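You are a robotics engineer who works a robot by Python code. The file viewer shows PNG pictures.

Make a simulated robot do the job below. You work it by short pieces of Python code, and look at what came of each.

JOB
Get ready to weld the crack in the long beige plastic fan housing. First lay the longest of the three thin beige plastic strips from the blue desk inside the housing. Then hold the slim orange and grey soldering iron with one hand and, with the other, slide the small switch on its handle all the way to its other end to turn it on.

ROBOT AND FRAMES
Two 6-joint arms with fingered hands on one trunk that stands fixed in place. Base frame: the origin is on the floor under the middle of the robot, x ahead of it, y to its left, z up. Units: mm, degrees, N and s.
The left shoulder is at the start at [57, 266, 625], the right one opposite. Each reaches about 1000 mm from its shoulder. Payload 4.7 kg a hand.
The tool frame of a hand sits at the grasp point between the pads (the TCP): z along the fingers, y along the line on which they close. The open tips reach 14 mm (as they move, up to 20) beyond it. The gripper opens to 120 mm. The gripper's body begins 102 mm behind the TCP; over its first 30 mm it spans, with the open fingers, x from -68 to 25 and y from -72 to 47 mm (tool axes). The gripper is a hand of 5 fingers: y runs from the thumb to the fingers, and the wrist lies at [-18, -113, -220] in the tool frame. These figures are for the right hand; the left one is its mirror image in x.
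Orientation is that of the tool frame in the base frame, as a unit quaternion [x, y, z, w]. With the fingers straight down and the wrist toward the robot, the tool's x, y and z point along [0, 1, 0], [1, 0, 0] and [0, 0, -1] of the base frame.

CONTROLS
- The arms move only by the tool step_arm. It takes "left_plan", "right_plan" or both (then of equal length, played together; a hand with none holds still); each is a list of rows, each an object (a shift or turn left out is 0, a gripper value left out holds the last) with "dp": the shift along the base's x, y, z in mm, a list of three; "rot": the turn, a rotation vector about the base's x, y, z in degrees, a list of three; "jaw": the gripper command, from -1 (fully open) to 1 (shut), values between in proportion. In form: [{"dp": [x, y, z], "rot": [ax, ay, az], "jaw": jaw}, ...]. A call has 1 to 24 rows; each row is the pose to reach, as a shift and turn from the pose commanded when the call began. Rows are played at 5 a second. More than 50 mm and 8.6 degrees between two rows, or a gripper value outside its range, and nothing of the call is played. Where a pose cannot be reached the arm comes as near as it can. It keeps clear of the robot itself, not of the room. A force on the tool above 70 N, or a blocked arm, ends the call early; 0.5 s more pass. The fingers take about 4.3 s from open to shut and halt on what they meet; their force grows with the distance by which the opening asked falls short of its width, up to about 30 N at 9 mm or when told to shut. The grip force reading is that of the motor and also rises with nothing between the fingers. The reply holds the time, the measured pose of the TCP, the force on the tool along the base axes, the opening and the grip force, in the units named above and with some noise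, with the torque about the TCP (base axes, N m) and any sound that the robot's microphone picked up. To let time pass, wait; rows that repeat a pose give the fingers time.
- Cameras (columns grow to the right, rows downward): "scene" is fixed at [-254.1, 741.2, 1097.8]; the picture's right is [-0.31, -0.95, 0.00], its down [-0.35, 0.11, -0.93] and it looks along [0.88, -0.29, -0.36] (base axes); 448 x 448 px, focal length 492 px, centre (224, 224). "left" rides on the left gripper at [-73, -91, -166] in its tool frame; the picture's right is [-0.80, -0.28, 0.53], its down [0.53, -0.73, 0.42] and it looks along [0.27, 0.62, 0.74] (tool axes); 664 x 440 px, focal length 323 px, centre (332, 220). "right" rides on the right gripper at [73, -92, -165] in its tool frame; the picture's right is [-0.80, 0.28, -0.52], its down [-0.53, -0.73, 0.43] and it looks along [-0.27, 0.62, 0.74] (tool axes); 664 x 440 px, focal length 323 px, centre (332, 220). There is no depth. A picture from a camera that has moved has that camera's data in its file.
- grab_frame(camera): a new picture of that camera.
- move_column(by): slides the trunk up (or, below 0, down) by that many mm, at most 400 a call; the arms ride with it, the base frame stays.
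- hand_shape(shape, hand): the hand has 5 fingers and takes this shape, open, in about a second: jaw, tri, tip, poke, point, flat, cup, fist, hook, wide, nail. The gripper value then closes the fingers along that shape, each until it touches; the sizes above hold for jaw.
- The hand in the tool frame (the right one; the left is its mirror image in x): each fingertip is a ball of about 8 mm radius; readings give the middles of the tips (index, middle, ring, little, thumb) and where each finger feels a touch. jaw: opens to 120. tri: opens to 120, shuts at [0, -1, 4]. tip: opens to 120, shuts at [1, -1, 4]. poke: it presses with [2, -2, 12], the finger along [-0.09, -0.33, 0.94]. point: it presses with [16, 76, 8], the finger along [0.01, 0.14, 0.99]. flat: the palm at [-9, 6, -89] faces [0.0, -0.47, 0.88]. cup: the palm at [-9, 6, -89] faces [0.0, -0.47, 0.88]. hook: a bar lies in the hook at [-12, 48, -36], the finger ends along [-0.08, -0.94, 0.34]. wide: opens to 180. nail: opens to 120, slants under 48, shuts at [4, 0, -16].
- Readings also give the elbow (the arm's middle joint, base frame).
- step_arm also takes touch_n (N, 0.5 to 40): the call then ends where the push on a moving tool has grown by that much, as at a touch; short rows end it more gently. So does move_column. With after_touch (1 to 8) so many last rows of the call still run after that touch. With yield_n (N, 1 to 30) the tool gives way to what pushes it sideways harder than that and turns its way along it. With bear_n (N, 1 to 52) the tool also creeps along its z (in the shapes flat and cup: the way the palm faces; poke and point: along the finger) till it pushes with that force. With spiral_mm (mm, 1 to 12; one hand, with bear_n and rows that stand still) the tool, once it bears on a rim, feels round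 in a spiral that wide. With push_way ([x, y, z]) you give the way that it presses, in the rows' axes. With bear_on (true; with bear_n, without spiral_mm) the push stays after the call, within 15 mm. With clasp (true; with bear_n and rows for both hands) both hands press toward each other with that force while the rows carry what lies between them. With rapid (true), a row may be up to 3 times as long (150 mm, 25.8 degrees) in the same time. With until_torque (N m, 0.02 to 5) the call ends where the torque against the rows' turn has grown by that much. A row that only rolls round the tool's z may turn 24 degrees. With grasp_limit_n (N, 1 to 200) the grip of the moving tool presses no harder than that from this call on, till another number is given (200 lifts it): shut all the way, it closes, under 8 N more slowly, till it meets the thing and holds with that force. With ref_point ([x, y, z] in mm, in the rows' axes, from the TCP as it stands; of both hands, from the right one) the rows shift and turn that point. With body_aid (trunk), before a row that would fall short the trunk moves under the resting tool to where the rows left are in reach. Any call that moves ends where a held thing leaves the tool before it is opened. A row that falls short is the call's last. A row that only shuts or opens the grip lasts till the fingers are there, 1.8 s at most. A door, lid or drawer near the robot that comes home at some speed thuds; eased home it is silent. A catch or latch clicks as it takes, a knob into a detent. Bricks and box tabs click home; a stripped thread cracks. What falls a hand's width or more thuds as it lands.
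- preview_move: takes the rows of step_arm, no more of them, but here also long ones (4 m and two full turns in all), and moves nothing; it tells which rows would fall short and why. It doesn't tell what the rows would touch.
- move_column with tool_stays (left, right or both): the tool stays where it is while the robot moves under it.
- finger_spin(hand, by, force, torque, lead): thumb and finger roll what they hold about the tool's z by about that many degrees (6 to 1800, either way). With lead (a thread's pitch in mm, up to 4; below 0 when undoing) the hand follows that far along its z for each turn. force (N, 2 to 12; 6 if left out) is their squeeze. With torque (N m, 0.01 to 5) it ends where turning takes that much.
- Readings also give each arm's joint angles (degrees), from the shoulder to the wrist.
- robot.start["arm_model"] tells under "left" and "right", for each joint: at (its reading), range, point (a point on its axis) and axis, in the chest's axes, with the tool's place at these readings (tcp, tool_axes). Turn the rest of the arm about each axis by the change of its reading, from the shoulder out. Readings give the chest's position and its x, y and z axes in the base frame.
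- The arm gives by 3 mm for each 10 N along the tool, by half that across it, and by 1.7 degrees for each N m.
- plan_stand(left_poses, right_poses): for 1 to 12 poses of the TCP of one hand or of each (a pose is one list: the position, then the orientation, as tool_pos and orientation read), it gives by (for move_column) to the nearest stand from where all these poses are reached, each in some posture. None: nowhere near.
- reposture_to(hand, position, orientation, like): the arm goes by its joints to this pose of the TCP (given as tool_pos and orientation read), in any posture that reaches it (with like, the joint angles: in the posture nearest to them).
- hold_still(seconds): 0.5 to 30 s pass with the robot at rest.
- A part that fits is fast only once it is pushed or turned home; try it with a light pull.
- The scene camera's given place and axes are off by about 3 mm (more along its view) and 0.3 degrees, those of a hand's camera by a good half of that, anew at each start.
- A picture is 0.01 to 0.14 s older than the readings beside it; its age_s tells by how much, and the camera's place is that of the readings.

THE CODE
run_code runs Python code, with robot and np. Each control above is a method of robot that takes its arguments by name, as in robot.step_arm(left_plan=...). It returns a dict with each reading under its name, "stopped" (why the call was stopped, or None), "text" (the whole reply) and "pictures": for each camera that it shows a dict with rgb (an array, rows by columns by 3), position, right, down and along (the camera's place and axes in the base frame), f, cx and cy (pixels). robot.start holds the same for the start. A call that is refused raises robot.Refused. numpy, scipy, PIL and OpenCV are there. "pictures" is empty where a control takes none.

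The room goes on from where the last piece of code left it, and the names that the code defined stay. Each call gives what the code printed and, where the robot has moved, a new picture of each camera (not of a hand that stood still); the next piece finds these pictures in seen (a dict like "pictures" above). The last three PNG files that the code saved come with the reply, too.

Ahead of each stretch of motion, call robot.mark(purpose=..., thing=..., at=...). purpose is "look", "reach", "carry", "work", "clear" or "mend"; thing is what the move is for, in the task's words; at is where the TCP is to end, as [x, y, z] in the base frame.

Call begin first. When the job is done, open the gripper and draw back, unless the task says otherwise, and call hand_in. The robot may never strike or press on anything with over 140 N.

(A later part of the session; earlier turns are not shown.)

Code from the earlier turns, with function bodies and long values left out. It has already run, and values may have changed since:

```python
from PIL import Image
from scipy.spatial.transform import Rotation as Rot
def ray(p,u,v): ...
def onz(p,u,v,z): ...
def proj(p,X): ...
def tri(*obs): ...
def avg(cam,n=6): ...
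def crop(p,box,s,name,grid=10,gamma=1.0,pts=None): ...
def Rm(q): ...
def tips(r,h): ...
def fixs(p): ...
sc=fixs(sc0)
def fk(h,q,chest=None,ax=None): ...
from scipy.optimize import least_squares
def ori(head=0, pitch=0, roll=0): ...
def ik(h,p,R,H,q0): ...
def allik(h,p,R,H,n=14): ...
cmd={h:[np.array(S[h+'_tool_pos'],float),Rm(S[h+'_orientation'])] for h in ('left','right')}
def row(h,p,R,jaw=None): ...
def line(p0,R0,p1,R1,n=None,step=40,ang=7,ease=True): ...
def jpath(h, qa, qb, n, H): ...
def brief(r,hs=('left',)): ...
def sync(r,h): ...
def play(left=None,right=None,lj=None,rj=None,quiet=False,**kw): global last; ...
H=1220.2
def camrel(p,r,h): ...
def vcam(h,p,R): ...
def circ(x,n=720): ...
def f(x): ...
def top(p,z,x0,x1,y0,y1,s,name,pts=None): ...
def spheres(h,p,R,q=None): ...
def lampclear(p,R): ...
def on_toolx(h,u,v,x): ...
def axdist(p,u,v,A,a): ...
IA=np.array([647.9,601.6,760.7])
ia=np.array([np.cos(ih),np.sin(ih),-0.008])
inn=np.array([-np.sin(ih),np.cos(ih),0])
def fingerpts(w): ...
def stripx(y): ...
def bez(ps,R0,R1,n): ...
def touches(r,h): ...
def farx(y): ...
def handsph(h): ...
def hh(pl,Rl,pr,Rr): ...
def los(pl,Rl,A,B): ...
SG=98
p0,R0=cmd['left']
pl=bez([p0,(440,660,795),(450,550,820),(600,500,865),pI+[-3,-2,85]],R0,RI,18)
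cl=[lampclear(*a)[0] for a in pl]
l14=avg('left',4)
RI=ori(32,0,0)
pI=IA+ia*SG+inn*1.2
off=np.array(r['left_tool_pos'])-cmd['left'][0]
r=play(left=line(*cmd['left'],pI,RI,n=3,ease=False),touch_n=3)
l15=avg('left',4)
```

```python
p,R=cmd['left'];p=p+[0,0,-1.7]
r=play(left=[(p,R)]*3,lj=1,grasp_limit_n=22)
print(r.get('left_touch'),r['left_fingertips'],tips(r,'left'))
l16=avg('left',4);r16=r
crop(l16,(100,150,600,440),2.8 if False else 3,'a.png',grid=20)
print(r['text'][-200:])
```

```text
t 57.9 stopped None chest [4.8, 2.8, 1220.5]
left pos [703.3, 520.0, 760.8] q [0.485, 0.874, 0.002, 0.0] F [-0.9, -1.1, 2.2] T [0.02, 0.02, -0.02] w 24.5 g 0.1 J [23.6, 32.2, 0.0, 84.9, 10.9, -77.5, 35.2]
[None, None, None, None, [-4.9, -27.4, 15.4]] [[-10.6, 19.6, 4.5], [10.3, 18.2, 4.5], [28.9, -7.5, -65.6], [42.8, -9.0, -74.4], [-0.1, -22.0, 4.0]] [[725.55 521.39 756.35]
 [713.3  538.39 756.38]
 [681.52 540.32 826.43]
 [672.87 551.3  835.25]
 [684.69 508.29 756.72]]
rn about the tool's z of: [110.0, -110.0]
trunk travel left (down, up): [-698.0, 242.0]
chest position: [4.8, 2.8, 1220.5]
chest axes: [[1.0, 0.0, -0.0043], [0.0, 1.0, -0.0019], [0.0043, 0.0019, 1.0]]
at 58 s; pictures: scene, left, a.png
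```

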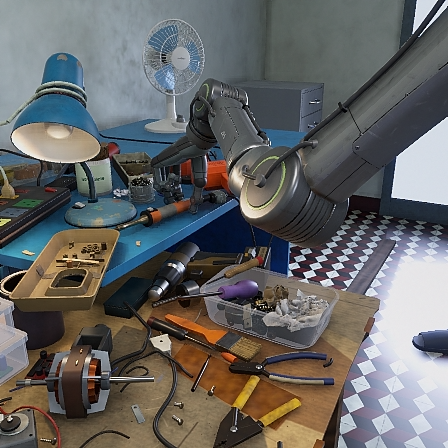

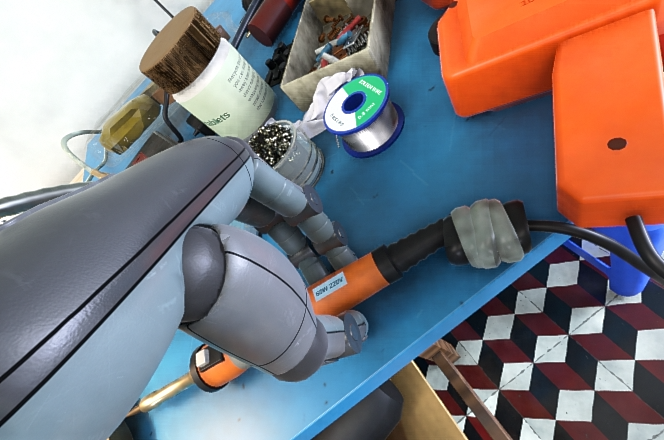

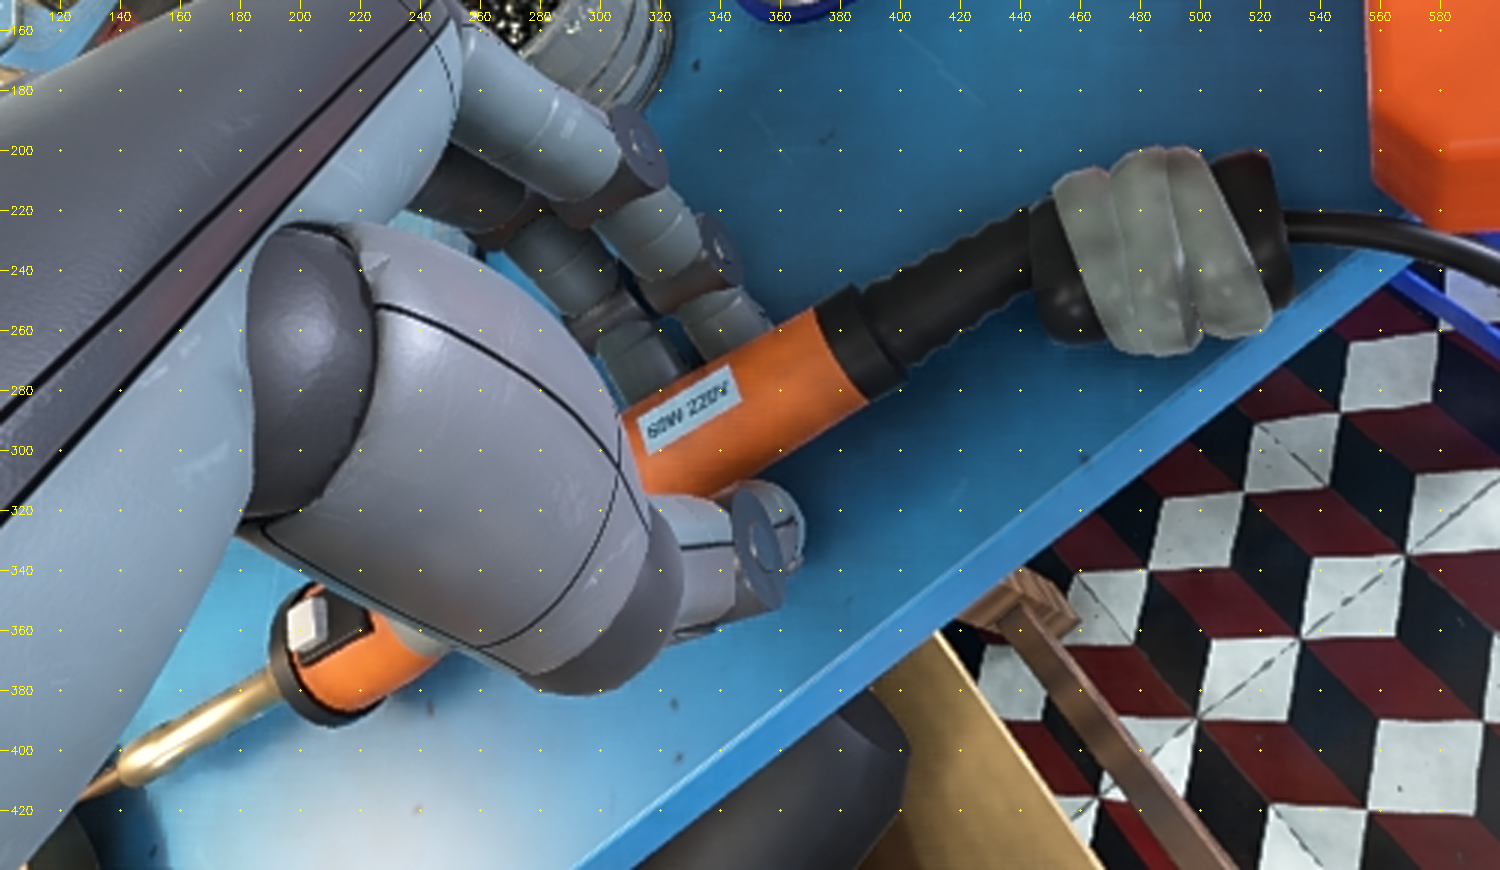

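```python
p,R=cmd['left']
r=play(left=[(p,R)]*3,lj=1)
print(r.get('left_touch'),r['left_fingertips'],tips(r,'left'))
l16=avg('left',4);r16=r
crop(l16,(100,150,600,440),3,'a.png',grid=20)
```

```text
t 59.3 stopped None chest [4.9, 3.0, 1220.5]
left pos [702.0, 519.9, 760.1] q [0.485, 0.874, 0.002, 0.0] F [-0.2, 1.1, 2.8] T [-0.01, 0.03, 0.02] w 16.8 g 22.1 J [23.6, 32.1, 0.0, 85.0, 10.8, -77.5, 35.2]
[[-11.8, 9.2, 2.8], [10.7, 10.2, 2.0], None, None, [-0.3, -13.9, 3.2]] [[-10.3, 14.5, 3.8], [11.4, 15.0, 3.9], [30.2, -8.8, -74.2], [43.4, -8.2, -80.9], [0.0, -17.6, 3.4]] [[719.76 518.85 756.33]
 [708.7  537.52 756.27]
 [678.41 540.61 834.33]
 [671.92 552.1  841.05]
 [687.07 510.6  756.64]]
at 59 s; pictures: scene, left, a.png
```

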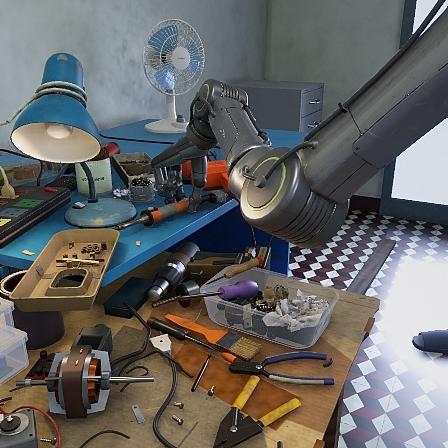

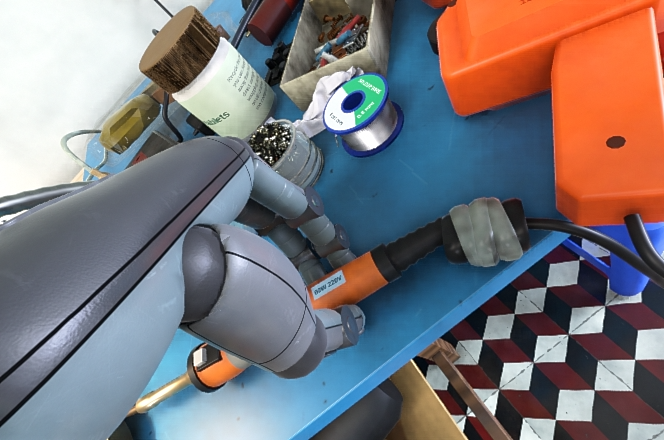

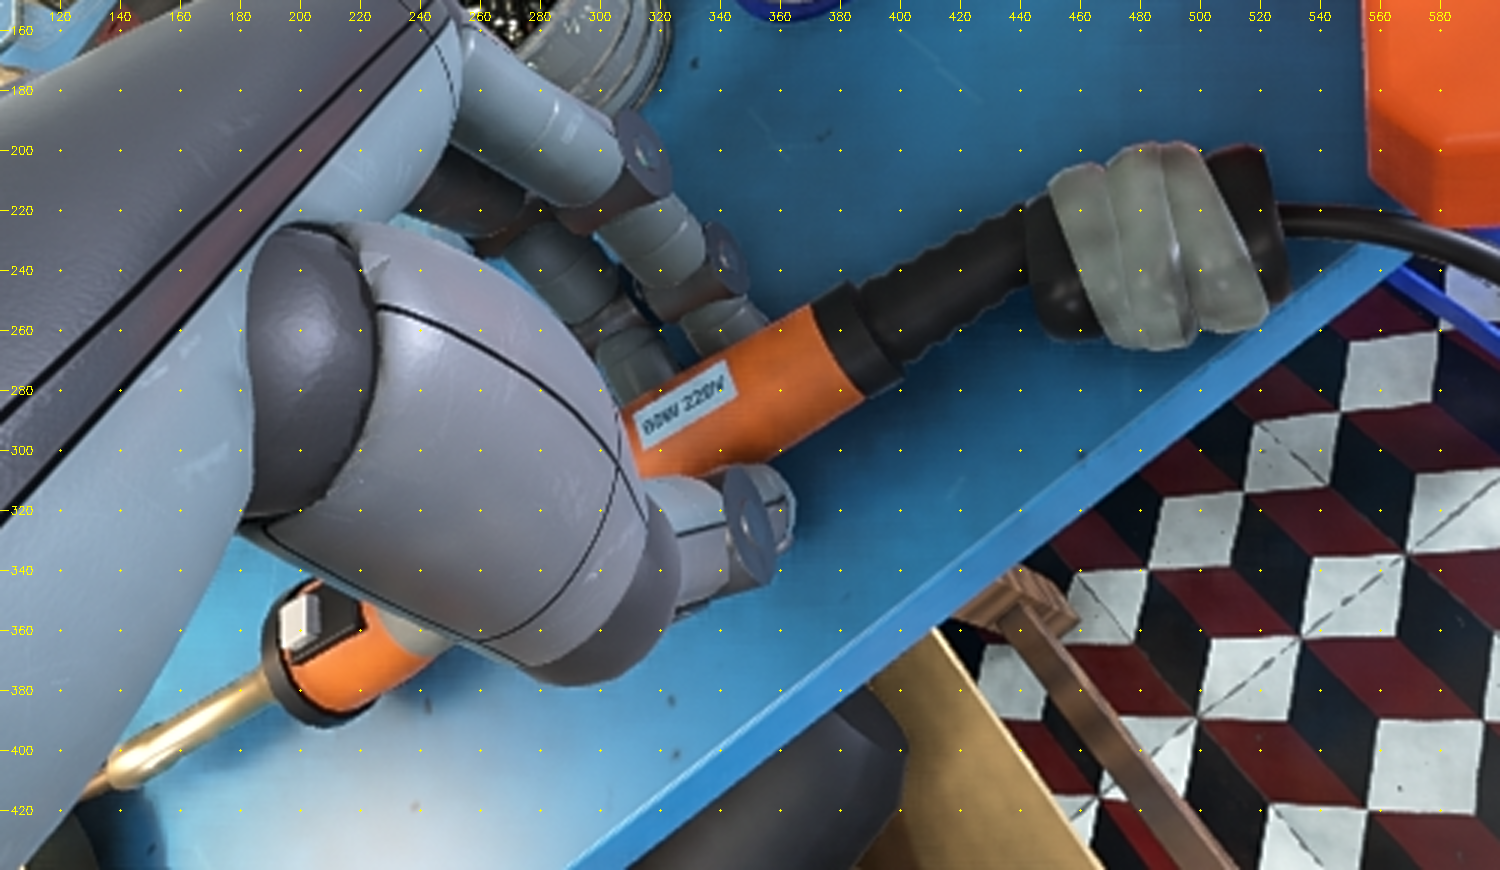

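```python
pGrasp,RGrasp=np.array(r16['left_tool_pos']),Rm(r16['left_orientation'])
G=(Rot.from_euler('z',3,degrees=True)*Rot.from_euler('y',-20,degrees=True)).as_matrix()
RL=G@ori(-90,15);pL=np.array([640,215,855.])
RR=G@ori(75,25,14)
pRw=pL+RL@[SG+35,10,-75]-RR@[3,1,4]
robot.mark(purpose='reach',thing='small switch on the soldering iron handle',at=[float(x) for x in pRw])
r=robot.hand_shape(shape='poke',hand='right');last=r;print(r['right_fingertips'],r['right_width'],r['left_grasp_force'])
sync(r,'right')
qR,e=ik('right',pRw,RR,H,[50,-15,0,60,42,-80,-60]);print(pRw,qR,e)
p0,R0=cmd['left']
plA=bez([p0,p0+[0,0,25],p0+[-22,-12,55]],R0,R0,6)
plB=bez([plA[-1][0],(640,470,860),(640,340,862),pL],R0,RL,24)
prB=jpath('right',np.array(r['right_joint angles']),qR,24,H)
d=pRw-prB[-1][0];dr=Rot.from_matrix(RR@prB[-1][1].T).as_rotvec()
prB=[(p+d*(i+1)/24,Rot.from_rotvec(dr*(i+1)/24).as_matrix()@R) for i,(p,R) in enumerate(prB)]
q=r['left_joint angles']
for a,b in list(zip(plB,prB))[1::2]:
    q,e=ik('left',a[0],a[1],H,q)
    print(a[0],'tip',a[0]+a[1]@[204,0,0],'lump',a[0]+a[1]@[-110,0,0],'J6',round(q[5]),'R',b[0],'hh',round(hh(*a,*b)))
print(robot.preview_move(left_plan=[row('left',*a) for a in plB],right_plan=[row('right',*a) for a in prB])['text'])
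rp=avg('right',2);crop(rp,(0,0,664,440),2,'a.png',grid=40,pts=tips(r,'right'))
```

```text
[[2.3, 5.4, 4.9], [-11.3, -3.4, -49.6], [-30.2, -8.7, -58.8], [-46.7, -11.9, -66.3], [11.3, -1.1, -47.2]] 0.0 22.0
[740.97 226.89 974.37] [ 61.43 -11.29   0.    53.63  55.54 -70.09 -62.55] 1.8150184364816456e-13
[673.45 500.39 820.97] tip [586.95 685.15 820.66] lump [720.09 400.77 821.13] J6 -84 R [ 729.79   33.4  1475.59] hh 588
[666.37 488.71 829.29] tip [608.37 684.29 829.65] lump [697.65 383.25 829.09] J6 -80 R [ 748.73   48.12 1430.83] hh 556
[659.53 472.18 837.36] tip [635.96 674.8  839.89] lump [672.25 362.93 835.99] J6 -76 R [ 766.28   65.29 1378.42] hh 519
[653.5  450.6  844.48] tip [668.44 653.94 851.06] lump [645.45 340.95 840.93] J6 -72 R [ 780.19   84.49 1320.74] hh 481
[648.62 424.29 850.19] tip [703.53 620.35 862.8 ] lump [619.01 318.57 843.39] J6 -69 R [ 788.88  105.24 1260.66] hh 429
[645.   394.11 854.29] tip [738.32 574.36 874.69] lump [594.68 296.91 843.29] J6 -67 R [ 791.65  126.93 1201.26] hh 357
[642.57 361.34 856.79] tip [769.8  518.06 886.24] lump [573.97 276.83 840.9 ] J6 -67 R [ 788.81  148.74 1145.5 ] hh 291
[641.12 327.55 857.89] tip [795.53 455.01 896.96] lump [557.86 258.82 836.82] J6 -70 R [ 781.51  169.66 1095.77] hh 222
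[640.38 294.43 857.9 ] tip [814.14 389.69 906.4 ] lump [546.69 243.07 831.75] J6 -74 R [ 771.42  188.67 1053.57] hh 157
[640.09 263.65 857.19] tip [825.48 326.81 914.25] lump [540.12 229.6  826.43] J6 -79 R [ 760.34  204.85 1019.47] hh 106
[640.01 236.73 856.12] tip [830.62 270.72 920.36] lump [537.23 218.41 821.48] J6 -83 R [749.82 217.65 993.27] hh 71
[640. 215. 855.] tip [831.43 225.03 924.77] lump [536.78 209.59 817.38] J6 -87 R [740.97 226.89 974.37] hh 56
every row is in reach
left fingertips at the last pose, as now bent (base frame): [[631.0, 199.0, 852.0], [651.0, 200.0, 859.0], [642.0, 242.0, 935.0], [654.0, 244.0, 945.0], [643.0, 232.0, 848.0]]
right fingertips at the last pose, as now bent (base frame): [[737.0, 233.0, 973.0], [741.0, 197.0, 1018.0], [758.0, 186.0, 1027.0], [772.0, 180.0, 1033.0], [719.0, 203.0, 1014.0]]
at 61 s; pictures: scene, right, a.png
```

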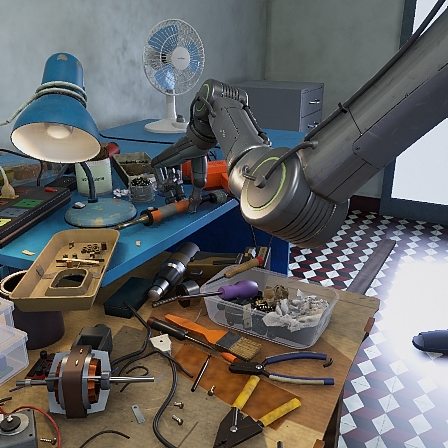

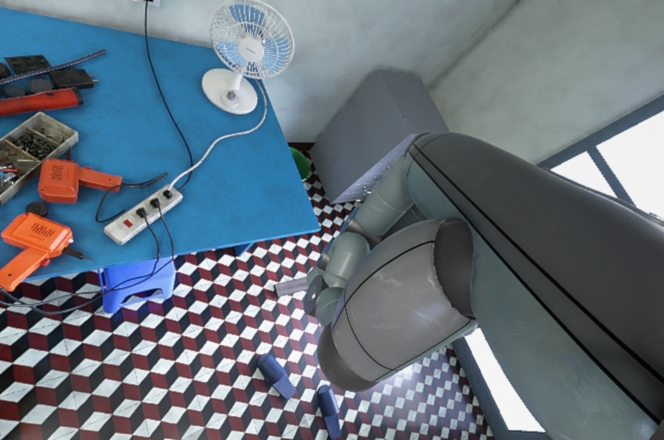

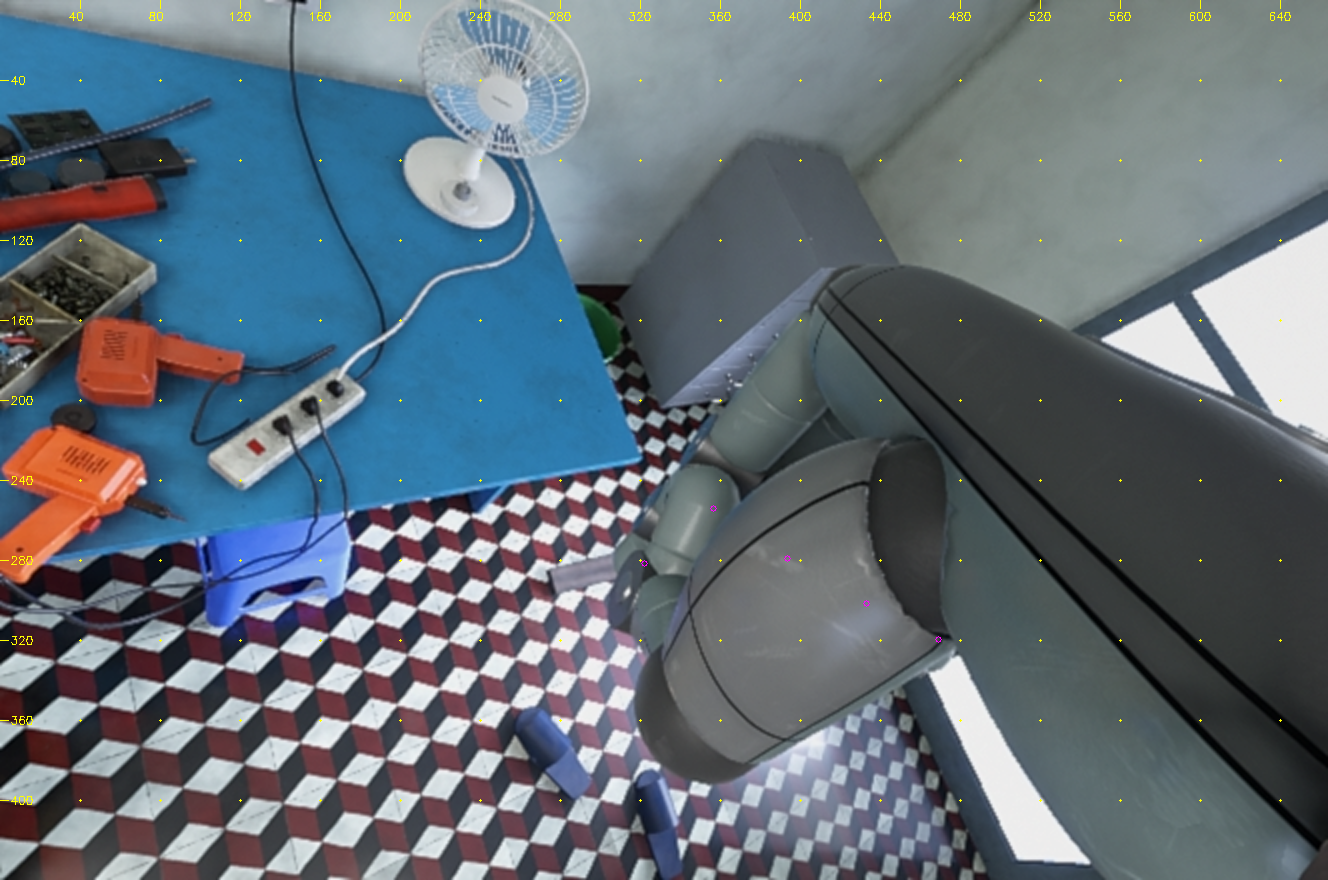

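```python
robot.mark(purpose='carry',thing='slim orange and grey soldering iron',at=[float(x) for x in pL])
r=play(left=plA,grasp_limit_n=28)
print(r.get('left_touch'))
l17=avg('left',3);s17=fixs(avg('scene',3))
crop(s17,(100,130,320,290),6,'a.png',grid=20,gamma=.8)
```

```text
t 62.8 stopped None chest [5.2, 3.2, 1220.5]
left pos [679.1, 509.4, 813.1] q [0.484, 0.875, 0.004, 0.001] F [-1.3, 0.3, -1.5] T [0.07, 0.03, 0.0] w 15.1 g 28.2 J [23.0, 34.8, 0.0, 95.5, 13.0, -87.2, 37.5]
[[-11.7, 8.6, 2.8], [9.1, 9.3, 1.2], None, None, [-1.4, -12.4, 0.5]]
at 63 s; pictures: scene, left, a.png
```

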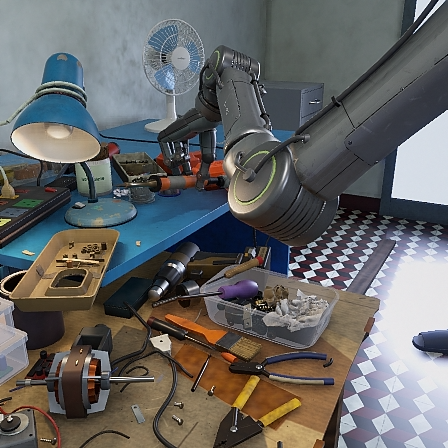

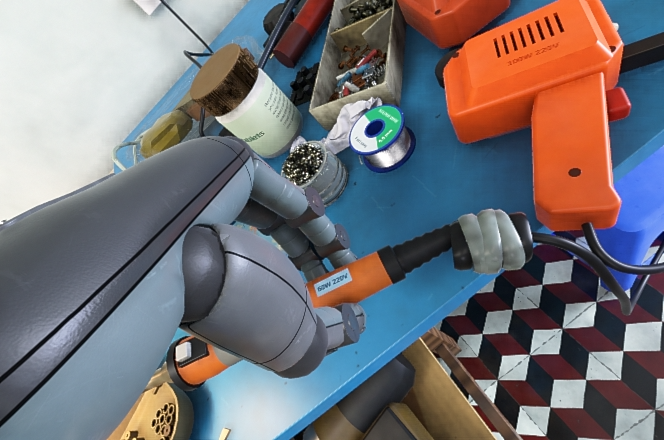

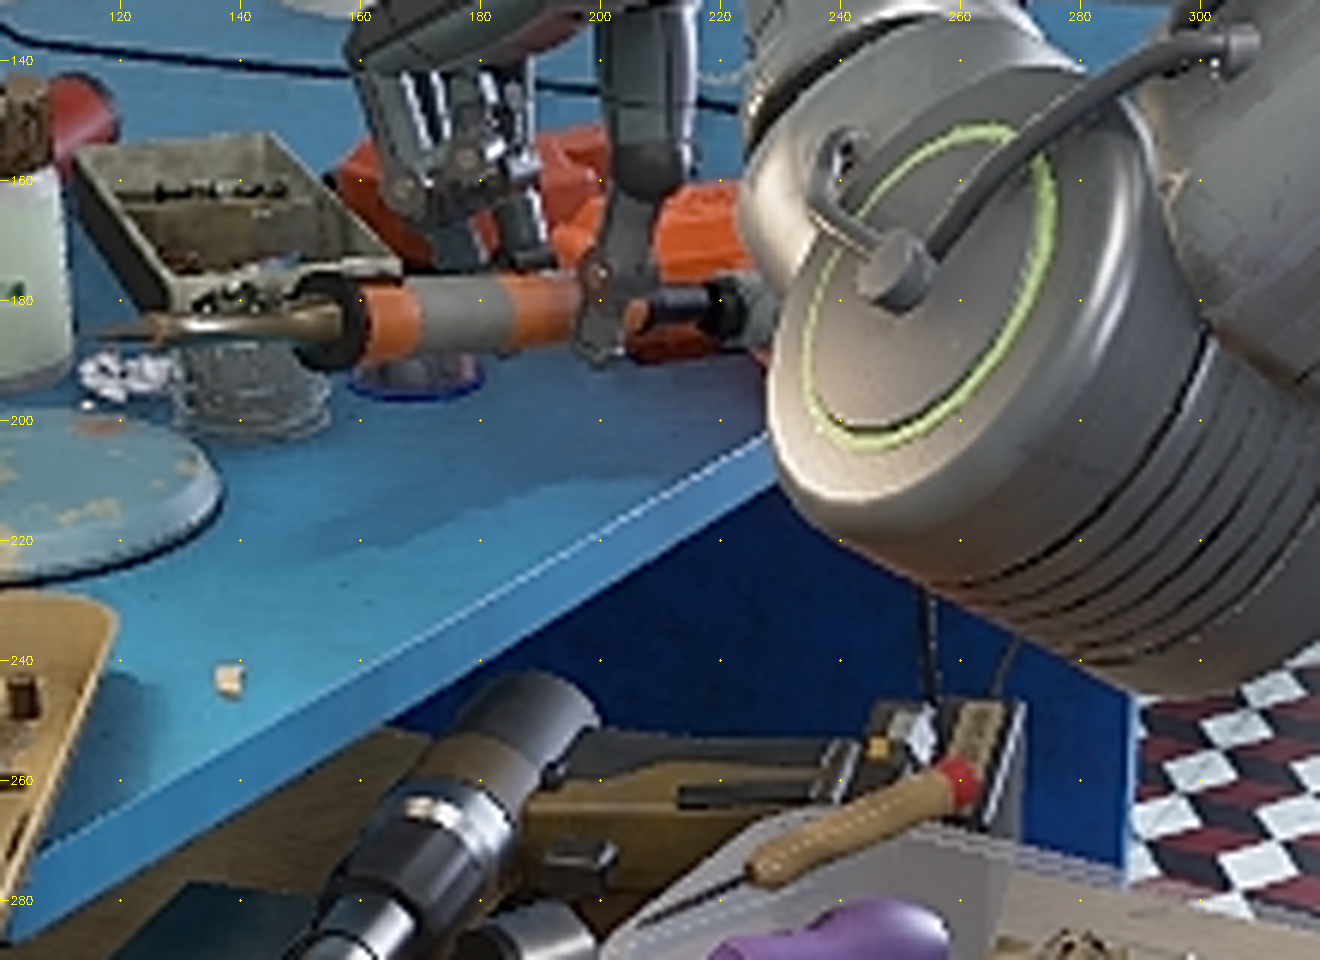

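```python
r17=r
print(r17['left_fingertips'],r16['left_fingertips'])
p,R=np.array(r17['left_tool_pos']),Rm(r17['left_orientation'])
def knobpx(pic,box):
    x0,y0,x1,y1=box;a=pic['rgb'][y0:y1,x0:x1].astype(float)
    return a
print(r17['pictures'].keys())
la_=r17['pictures'].get('left');l18=avg('left',2)
ims=[]
for pic in [l16,la_,l17,l18]:
    if pic is None: continue
    crop(pic,(150,310,260,410),4,'t.png');a=np.array(Image.open('t.png'));crop(pic,(435,190,545,290),4,'t.png');ims.append(np.vstack([a,np.array(Image.open('t.png'))]))
Image.fromarray(np.hstack(ims)).save('a.png')
X,e=tri((s17,161,174),(l17,183,351));print(R.T@(X-p),e)
```

```text
[[-10.8, 14.0, 5.1], [9.2, 13.2, 4.4], [29.3, -4.8, -77.6], [44.6, -5.8, -84.5], [-1.2, -17.5, 2.5]] [[-10.3, 14.5, 3.8], [11.4, 15.0, 3.9], [30.2, -8.8, -74.2], [43.4, -8.2, -80.9], [0.0, -17.6, 3.4]]
dict_keys([])
[ 88.11  -4.68 -38.52] [0.92, 0.92]
at 63 s; pictures: t.png, a.png
```

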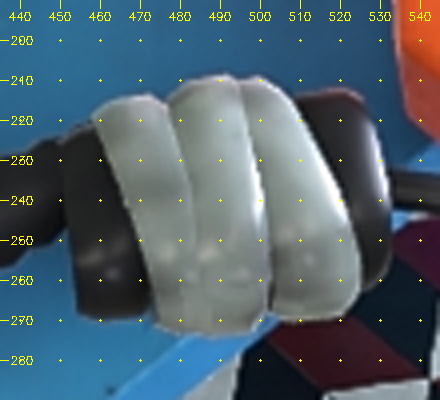

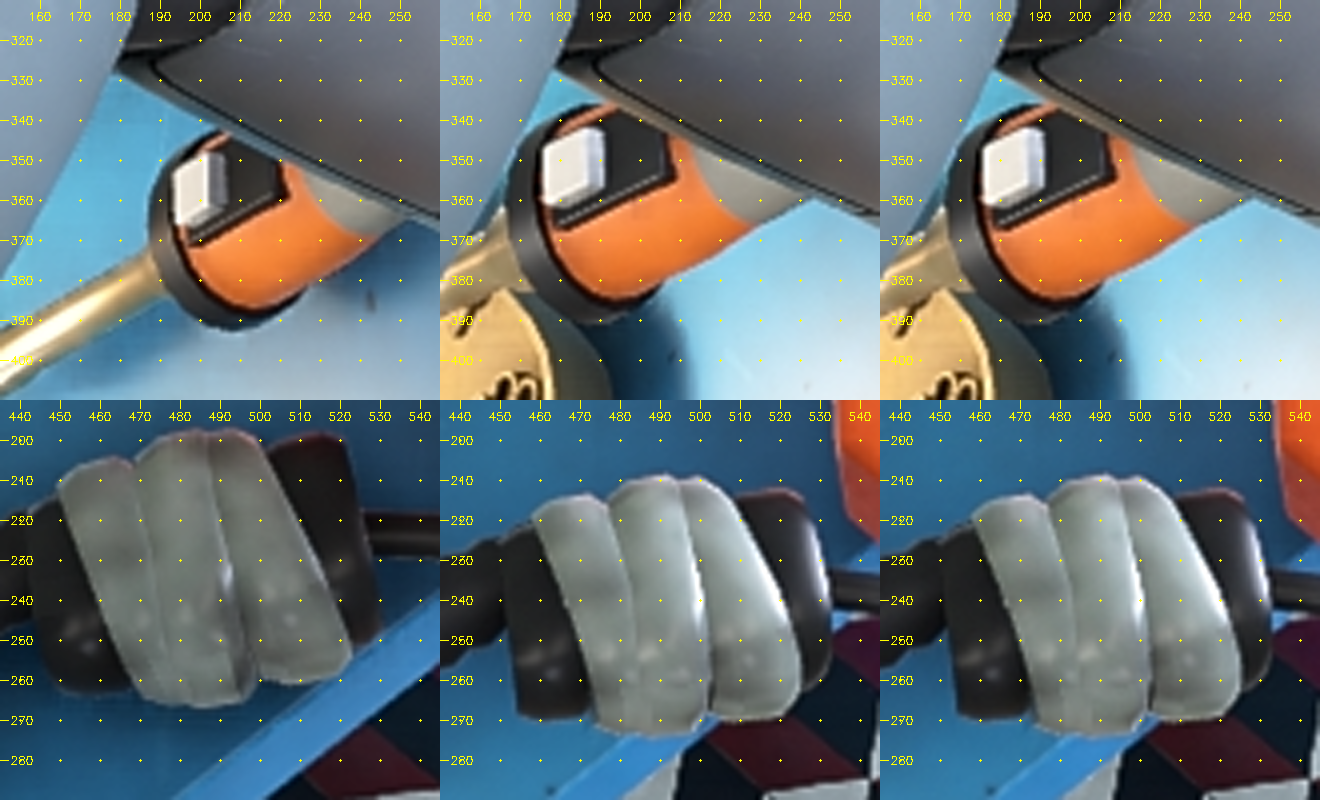

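```python
RR=G@ori(74,24,18)
pRw=pL+RL@[128,10,-100]-RR@[2.3,5.4,4.9]
qR,e=ik('right',pRw,RR,H,[50,-15,0,60,42,-80,-60]);print(pRw,qR,e)
prB=jpath('right',np.array(last['right_joint angles']),qR,24,H)
d=pRw-prB[-1][0];dr=Rot.from_matrix(RR@prB[-1][1].T).as_rotvec()
prB=[(p+d*(i+1)/24,Rot.from_rotvec(dr*(i+1)/24).as_matrix()@R) for i,(p,R) in enumerate(prB)]
print(min(hh(*a,*b) for a,b in zip(plB,prB)))
t=robot.preview_move(left_plan=[row('left',*a) for a in plB],right_plan=[row('right',*a) for a in prB])['text'];print(t[:150])
assert t.startswith('every row') and e<1
robot.mark(purpose='carry',thing='slim orange and grey soldering iron',at=[float(x) for x in pL])
r=play(left=plB,right=prB)
print(r.get('left_touch'),r['left_fingertips'])
r19=r;l19=avg('left',4);s19=fixs(avg('scene',3));g19=avg('right',4)
crop(g19,(140,150,440,400),4,'a.png',grid=20,gamma=.8)
crop(l19,(130,290,290,420),7,'b.png')
```

```text
[726.94 228.48 993.9 ] [ 62.47 -11.28   0.    55.59  55.5  -73.62 -56.9 ] 3.8583850511817756e-13
53.93656566512894
every row is in reach
left fingertips at the last pose, as now bent (base frame): [[631.0, 200.0, 851.0], [651.0, 202.0, 858.0], [643.0, 241.0, 935.0]
t 69.2 stopped None chest [5.4, 2.6, 1220.5]
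left pos [641.0, 215.0, 854.7] q [0.977, 0.003, 0.173, 0.128] F [-0.3, -0.7, -0.5] T [-0.02, -0.04, 0.03] w 15.3 g 27.7 J [26.0, 24.5, 0.0, 98.0, 73.4, -87.4, -71.9]
right pos [722.6, 226.7, 994.6] q [0.039, 0.969, 0.24, 0.039] F [1.5, 0.1, 0.3] T [0.03, -0.02, -0.02] w 0.0 g 0.0 J [60.9, -11.7, 0.0, 59.7, 54.0, -75.1, -55.0]
[[-10.0, 8.6, 2.5], [10.8, 9.1, 1.7], None, None, [0.2, -12.4, -0.1]] [[-9.7, 13.8, 4.1], [11.1, 14.2, 3.9], [29.3, -4.8, -77.6], [44.6, -5.8, -84.5], [0.3, -17.8, 2.7]]
at 69 s; pictures: scene, right, left, a.png, b.png
```

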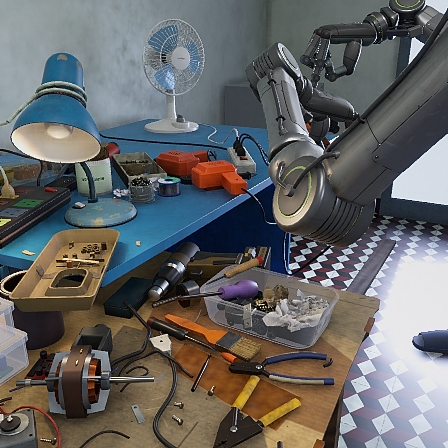

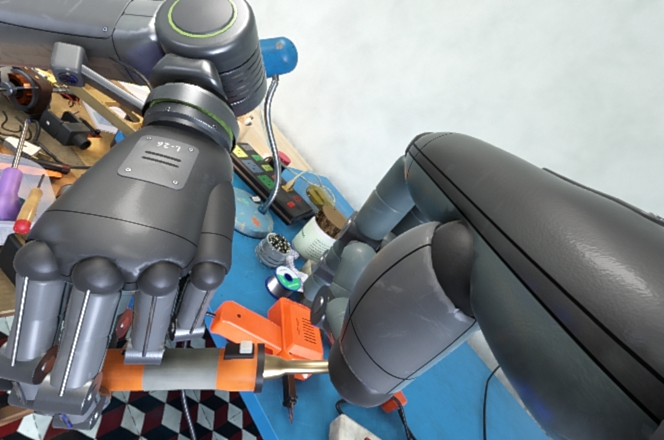

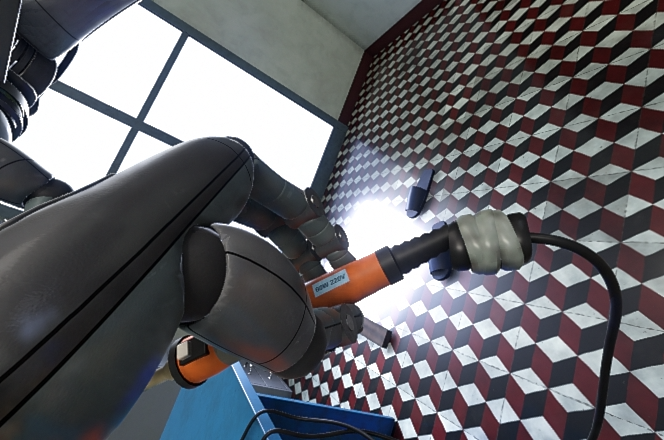

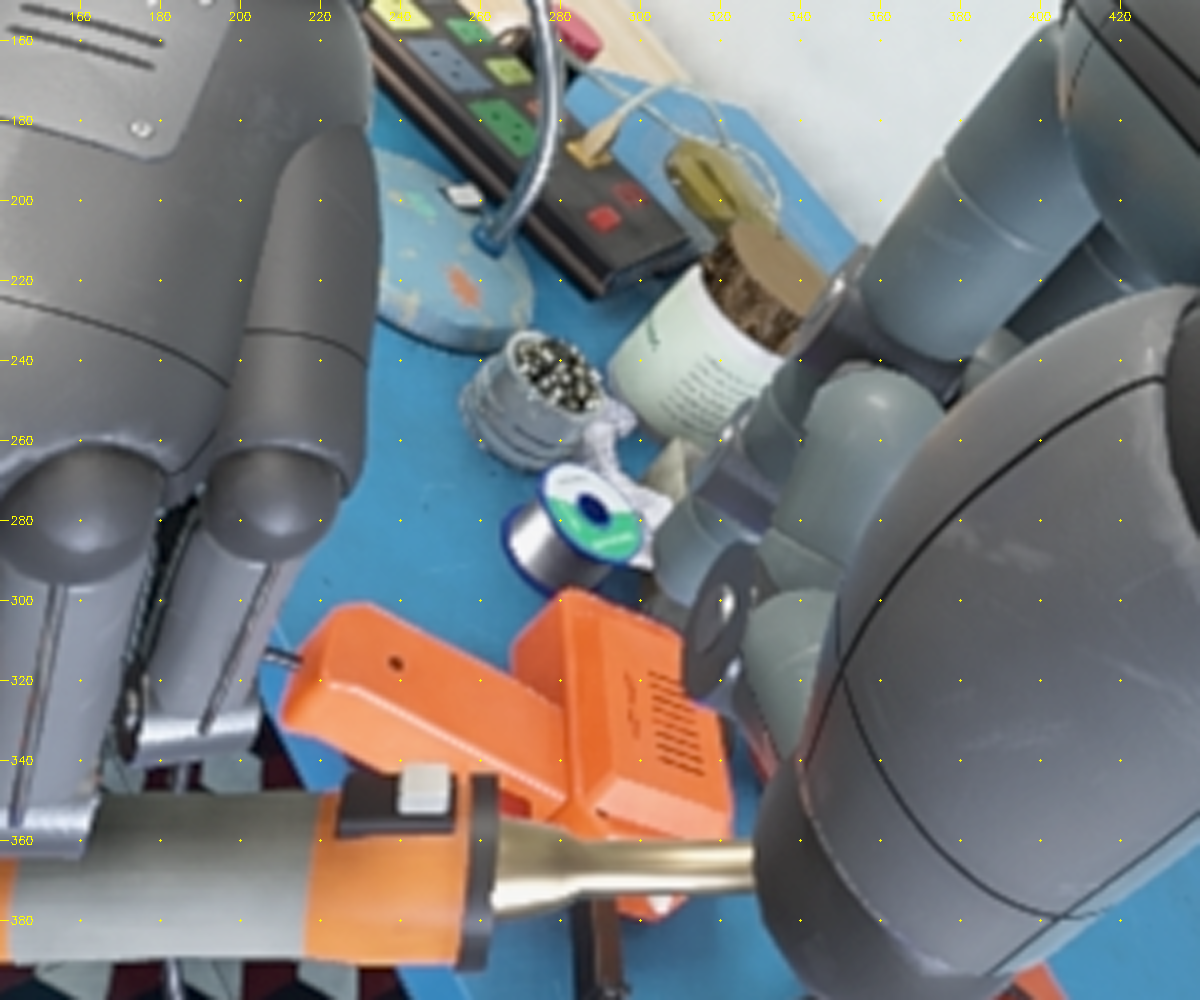

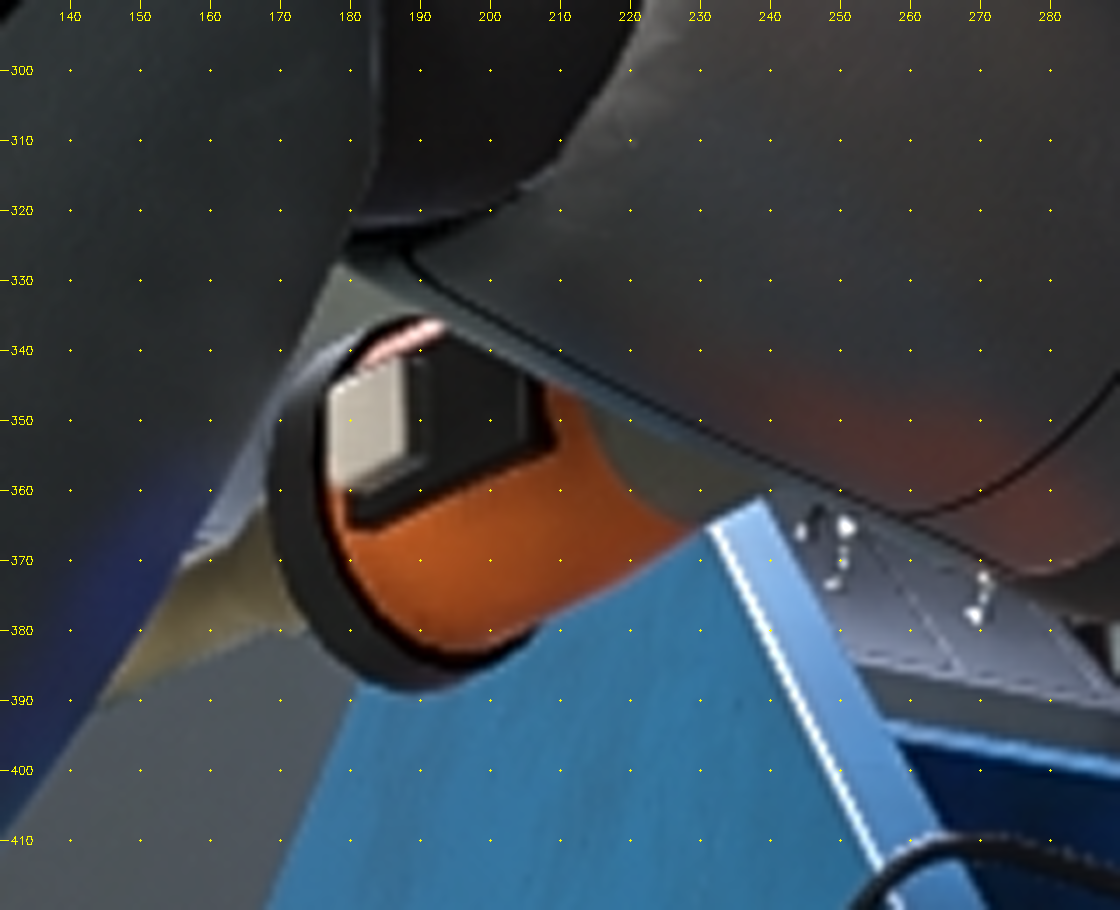

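```python
crop(g19,(210,330,280,380),16,'a.png',grid=5,gamma=.8)
pl_,Rl_=np.array(r19['left_tool_pos']),Rm(r19['left_orientation'])
Kt,e=tri((l19,182.3,350.5),(g19,246.6,344.7));print(Kt,Rl_.T@(Kt-pl_),e)
# axis from silhouettes in both cameras
sil=[(g19,(165,348.3),(160,389.5)),(g19,(218,347.8),(217,390)),(g19,(261,343.3),(258,392.3)),(g19,(320,360.3),(320,372.5)),(l19,(376,250),(393,286))]
def fa(x):
    A=pl_+Rl_@[0,x[0],x[1]];a=Rl_@[1,x[2],x[3]];a/=np.linalg.norm(a);o=[]
    for p,u1,u2 in sil:
        ds=[]
        for u in (u1,u2):
            c_,d=ray(p,*u);n=np.cross(a,d);n/=np.linalg.norm(n);ds.append((c_-A)@n)
        o.append(sum(ds)/2)
    c_,d=ray(l19,191.5,362);n=np.cross(a,d);n/=np.linalg.norm(n);o.append((c_-A)@n)
    return np.r_[o,(x[0]+1.8)*.5,(x[1]-0.5)*.3]
s=least_squares(fa,[0,0,0,-.2]);print(s.x,s.fun)
A0=pl_+Rl_@[0,s.x[0],s.x[1]];ta=Rl_@[1,s.x[2],s.x[3]];ta/=np.linalg.norm(ta)
d=Kt-A0;print('along',d@ta,'radial',np.linalg.norm(d-ta*(d@ta)));ua=d-ta*(d@ta);ua/=np.linalg.norm(ua);wa=np.cross(ua,ta);print(Rl_.T@ta,Rl_.T@ua)
K0=A0+ta*(d@ta)
for n,uv in dict(knobfront=(252.5,346),knobrear=(240,346),platefront=(253.5,356),platerear=(224.3,357),collar_r=(257.5,344),collar_f=(264,344),collar_b=(258,392.3)).items(): print(n,axdist(g19,*uv,K0,ta))
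print(r19['right_fingertips'])
crop(g19,(285,240,365,320),10,'b.png',grid=10,gamma=.7,pts=tips(r19,'right')[[0]])
```

```text
[714.97 231.44 919.49] [ 92.21  -2.48 -37.85] [1.7, 1.7]
[-1.71 -2.79 -0.   -0.16] [ 0.44 -0.19  0.14 -0.12 -0.17 -0.05  0.05 -0.99]
along 96.60474367702378 radial 19.986667764066276
[ 0.99 -0.   -0.16] [-0.16 -0.03 -0.99]
knobfront (np.float64(3.1), np.float64(14.2))
knobrear (np.float64(-5.6), np.float64(14.3))
platefront (np.float64(4.4), np.float64(7.5))
platerear (np.float64(-15.7), np.float64(7.1))
collar_r (np.float64(6.6), np.float64(15.6))
collar_f (np.float64(11.3), np.float64(15.6))
collar_b (np.float64(9.3), np.float64(-15.8))
[[2.5, -0.3, 4.6], [-11.1, -5.2, -56.0], [-30.5, -7.8, -65.2], [-43.8, -9.7, -73.1], [8.3, -4.7, -48.6]]
at 69 s; pictures: a.png, b.png
```

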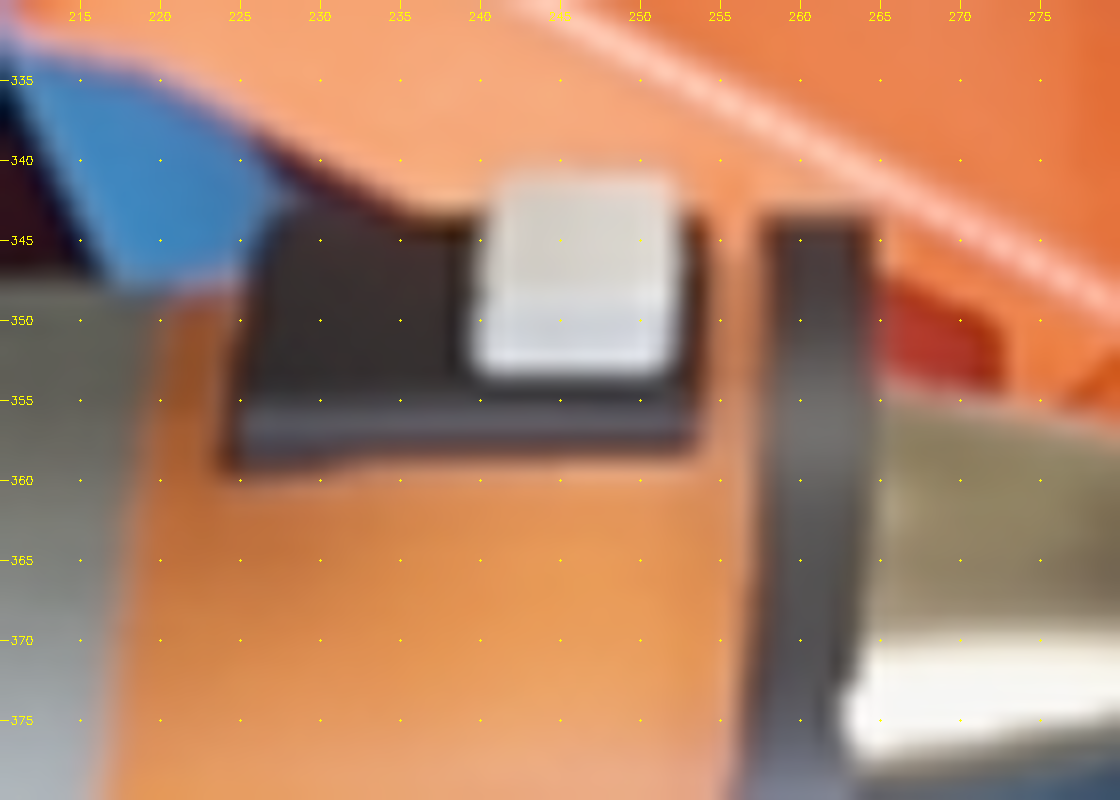

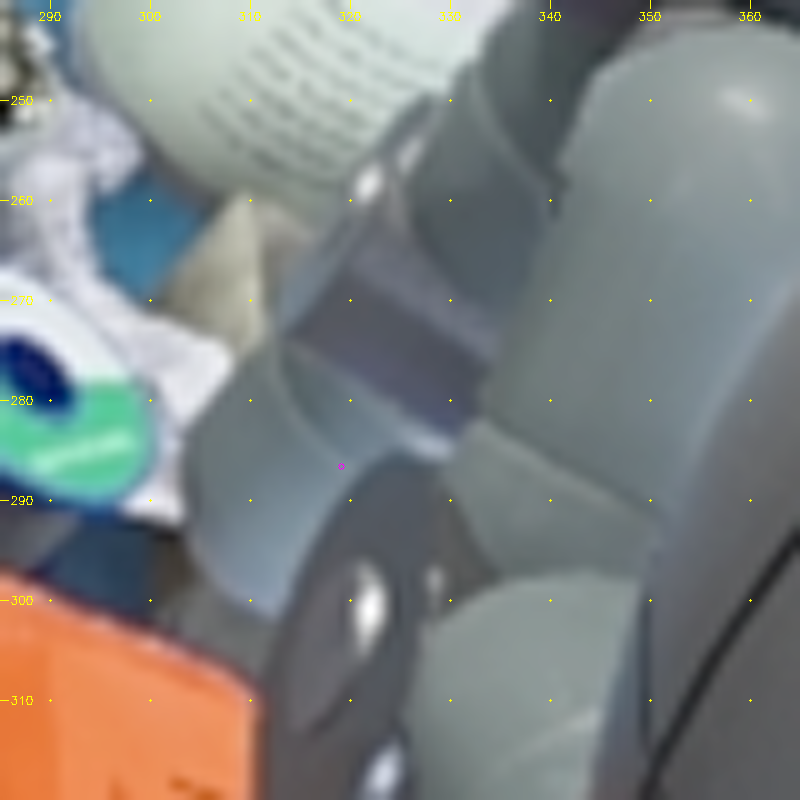

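```python
def fixl(p): p=dict(p);p['cx']=332-0.3;p['cy']=220+3.0;return p
def fixr(p): p=dict(p);p['cx']=332-2.5;p['cy']=220+2.0;return p
Kt2,e=tri((fixl(l19),182.3,350.5),(fixr(g19),246.4,344.6));print(Kt2,Rl_.T@(Kt2-pl_),e)
o_,d_=ray(fixr(g19),246.4,344.6);Kt3=o_+d_*((Kt2-o_)@d_);print(Kt3-Kt)
K0=Kt3-ua*19.7
BR=np.array([2.5,-0.3,4.6])
fd=np.array([-.09,-.33,.94]);bk=np.array([0,.94,.33]);sd=np.cross(bk,fd)
F=np.array([ta,wa,ua])
print('finger',F@RR@fd,'nail',[F@RR@(10.7*fd+5.5*bk+k*sd) for k in (-5,5)])
def fpose(s,h,w=0): return K0+ta*s+ua*h+wa*w-RR@BR
print('hh',[hh(pl_,Rl_,fpose(s,23.5),RR) for s in (16,2,-3)])
print(ik('right',fpose(16,24),RR,H,qR),ik('right',fpose(0,24),RR,H,qR))
sync(r19,'right')
pr=bez([cmd['right'][0],fpose(22,55),fpose(17,30)],cmd['right'][1],RR,6)
print(robot.preview_move(right_plan=[row('right',*a) for a in pr+[(fpose(16,23.5),RR),(fpose(0,23.5),RR),(fpose(-4,23.5),RR)]])['text'])
```

```text
[714.6  230.92 920.96] [ 92.32  -1.6  -39.17] [0.32, 0.32]
[-0.52 -0.7   1.24]
finger [-0.31  0.41 -0.86] nail [array([ 2.51,  8.91, -9.15]), array([-6.67,  9.79, -5.39])]
hh [np.float64(36.3474655811756), np.float64(22.623048839393803), np.float64(17.76582845219435)]
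(array([ 60.  , -12.13,   0.  ,  50.08,  56.28, -69.68, -63.85]), np.float64(1.2190406988415637e-12)) (array([ 56.88, -13.19,   0.  ,  54.71,  54.06, -71.25, -62.54]), np.float64(4.71674294965204e-13))
every row is in reach
right fingertips at the last pose, as now bent (base frame): [[710.0, 231.0, 923.0], [718.0, 198.0, 974.0], [735.0, 189.0, 983.0], [749.0, 183.0, 989.0], [699.0, 204.0, 967.0]]
at 69 s; pictures: scene
```

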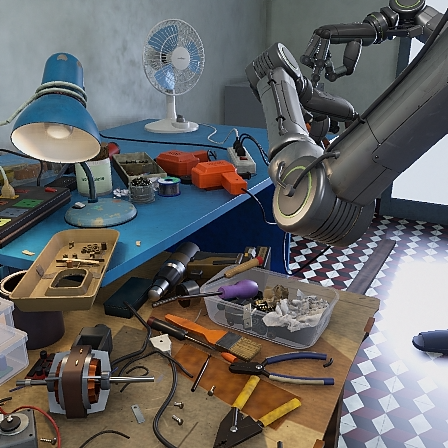

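```python
robot.mark(purpose='reach',thing='small switch on the soldering iron handle',at=[float(x) for x in fpose(16,24)])
r=play(right=pr);brief(r)
def fstate(r):
    b=tips(r,'right')[0];t=[x for x in touches(r,'right') if x is not None]
    print('ball (s,w,h)',F@(b-K0),'touch',[F@(x-K0) for x in t],'Fr',F@np.array(r['right_ft_force']),'Fl',F@np.array(r['left_ft_force']),'left shift',F@(np.array(r['left_tool_pos'])-pl_),r['right_fingertips'][0])
def look2(r):
    g=fixr(avg('right',4));l=fixl(avg('left',4));b=tips(r,'right')[0]
    crop(g,(250,240,360,330),8,'t1.png',gamma=.7,pts=[b,K0+ua*19.7]);crop(l,(135,300,245,390),8,'t2.png',gamma=.6,pts=[b,K0+ua*19.7])
    Image.fromarray(np.hstack([np.array(Image.open('t1.png')),np.array(Image.open('t2.png'))])).save('a.png')
    import os;os.remove('t1.png');os.remove('t2.png')
    return g,l
fstate(r);g20,l20=look2(r);r20=r
```

```text
t 70.9 stopped None chest [5.4, 2.7, 1220.5]
right pos [727.6, 232.7, 941.3] q [0.035, 0.969, 0.24, 0.038] F [-0.3, 0.0, 0.1] T [-0.01, -0.04, 0.01] w 0.0 g 0.1 J [59.4, -12.4, 0.0, 53.2, 55.3, -71.1, -62.1]
t 70.9 stopped None chest [5.4, 2.7, 1220.5]
left pos [641.0, 215.1, 854.7] q [0.977, 0.003, 0.173, 0.128] F [0.6, -0.2, -0.8] T [-0.03, -0.01, 0.04] w 15.3 g 27.6 J [26.0, 24.5, 0.0, 98.0, 73.4, -87.4, -71.9]
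ball (s,w,h) [17.77 -0.05 28.99] touch [] Fr [-0.21 -0.04  0.23] Fl [ 0.13  0.06 -1.01] left shift [0.01 0.1  0.03] [2.5, -0.3, 4.6]
at 71 s; pictures: scene, right, a.png
```

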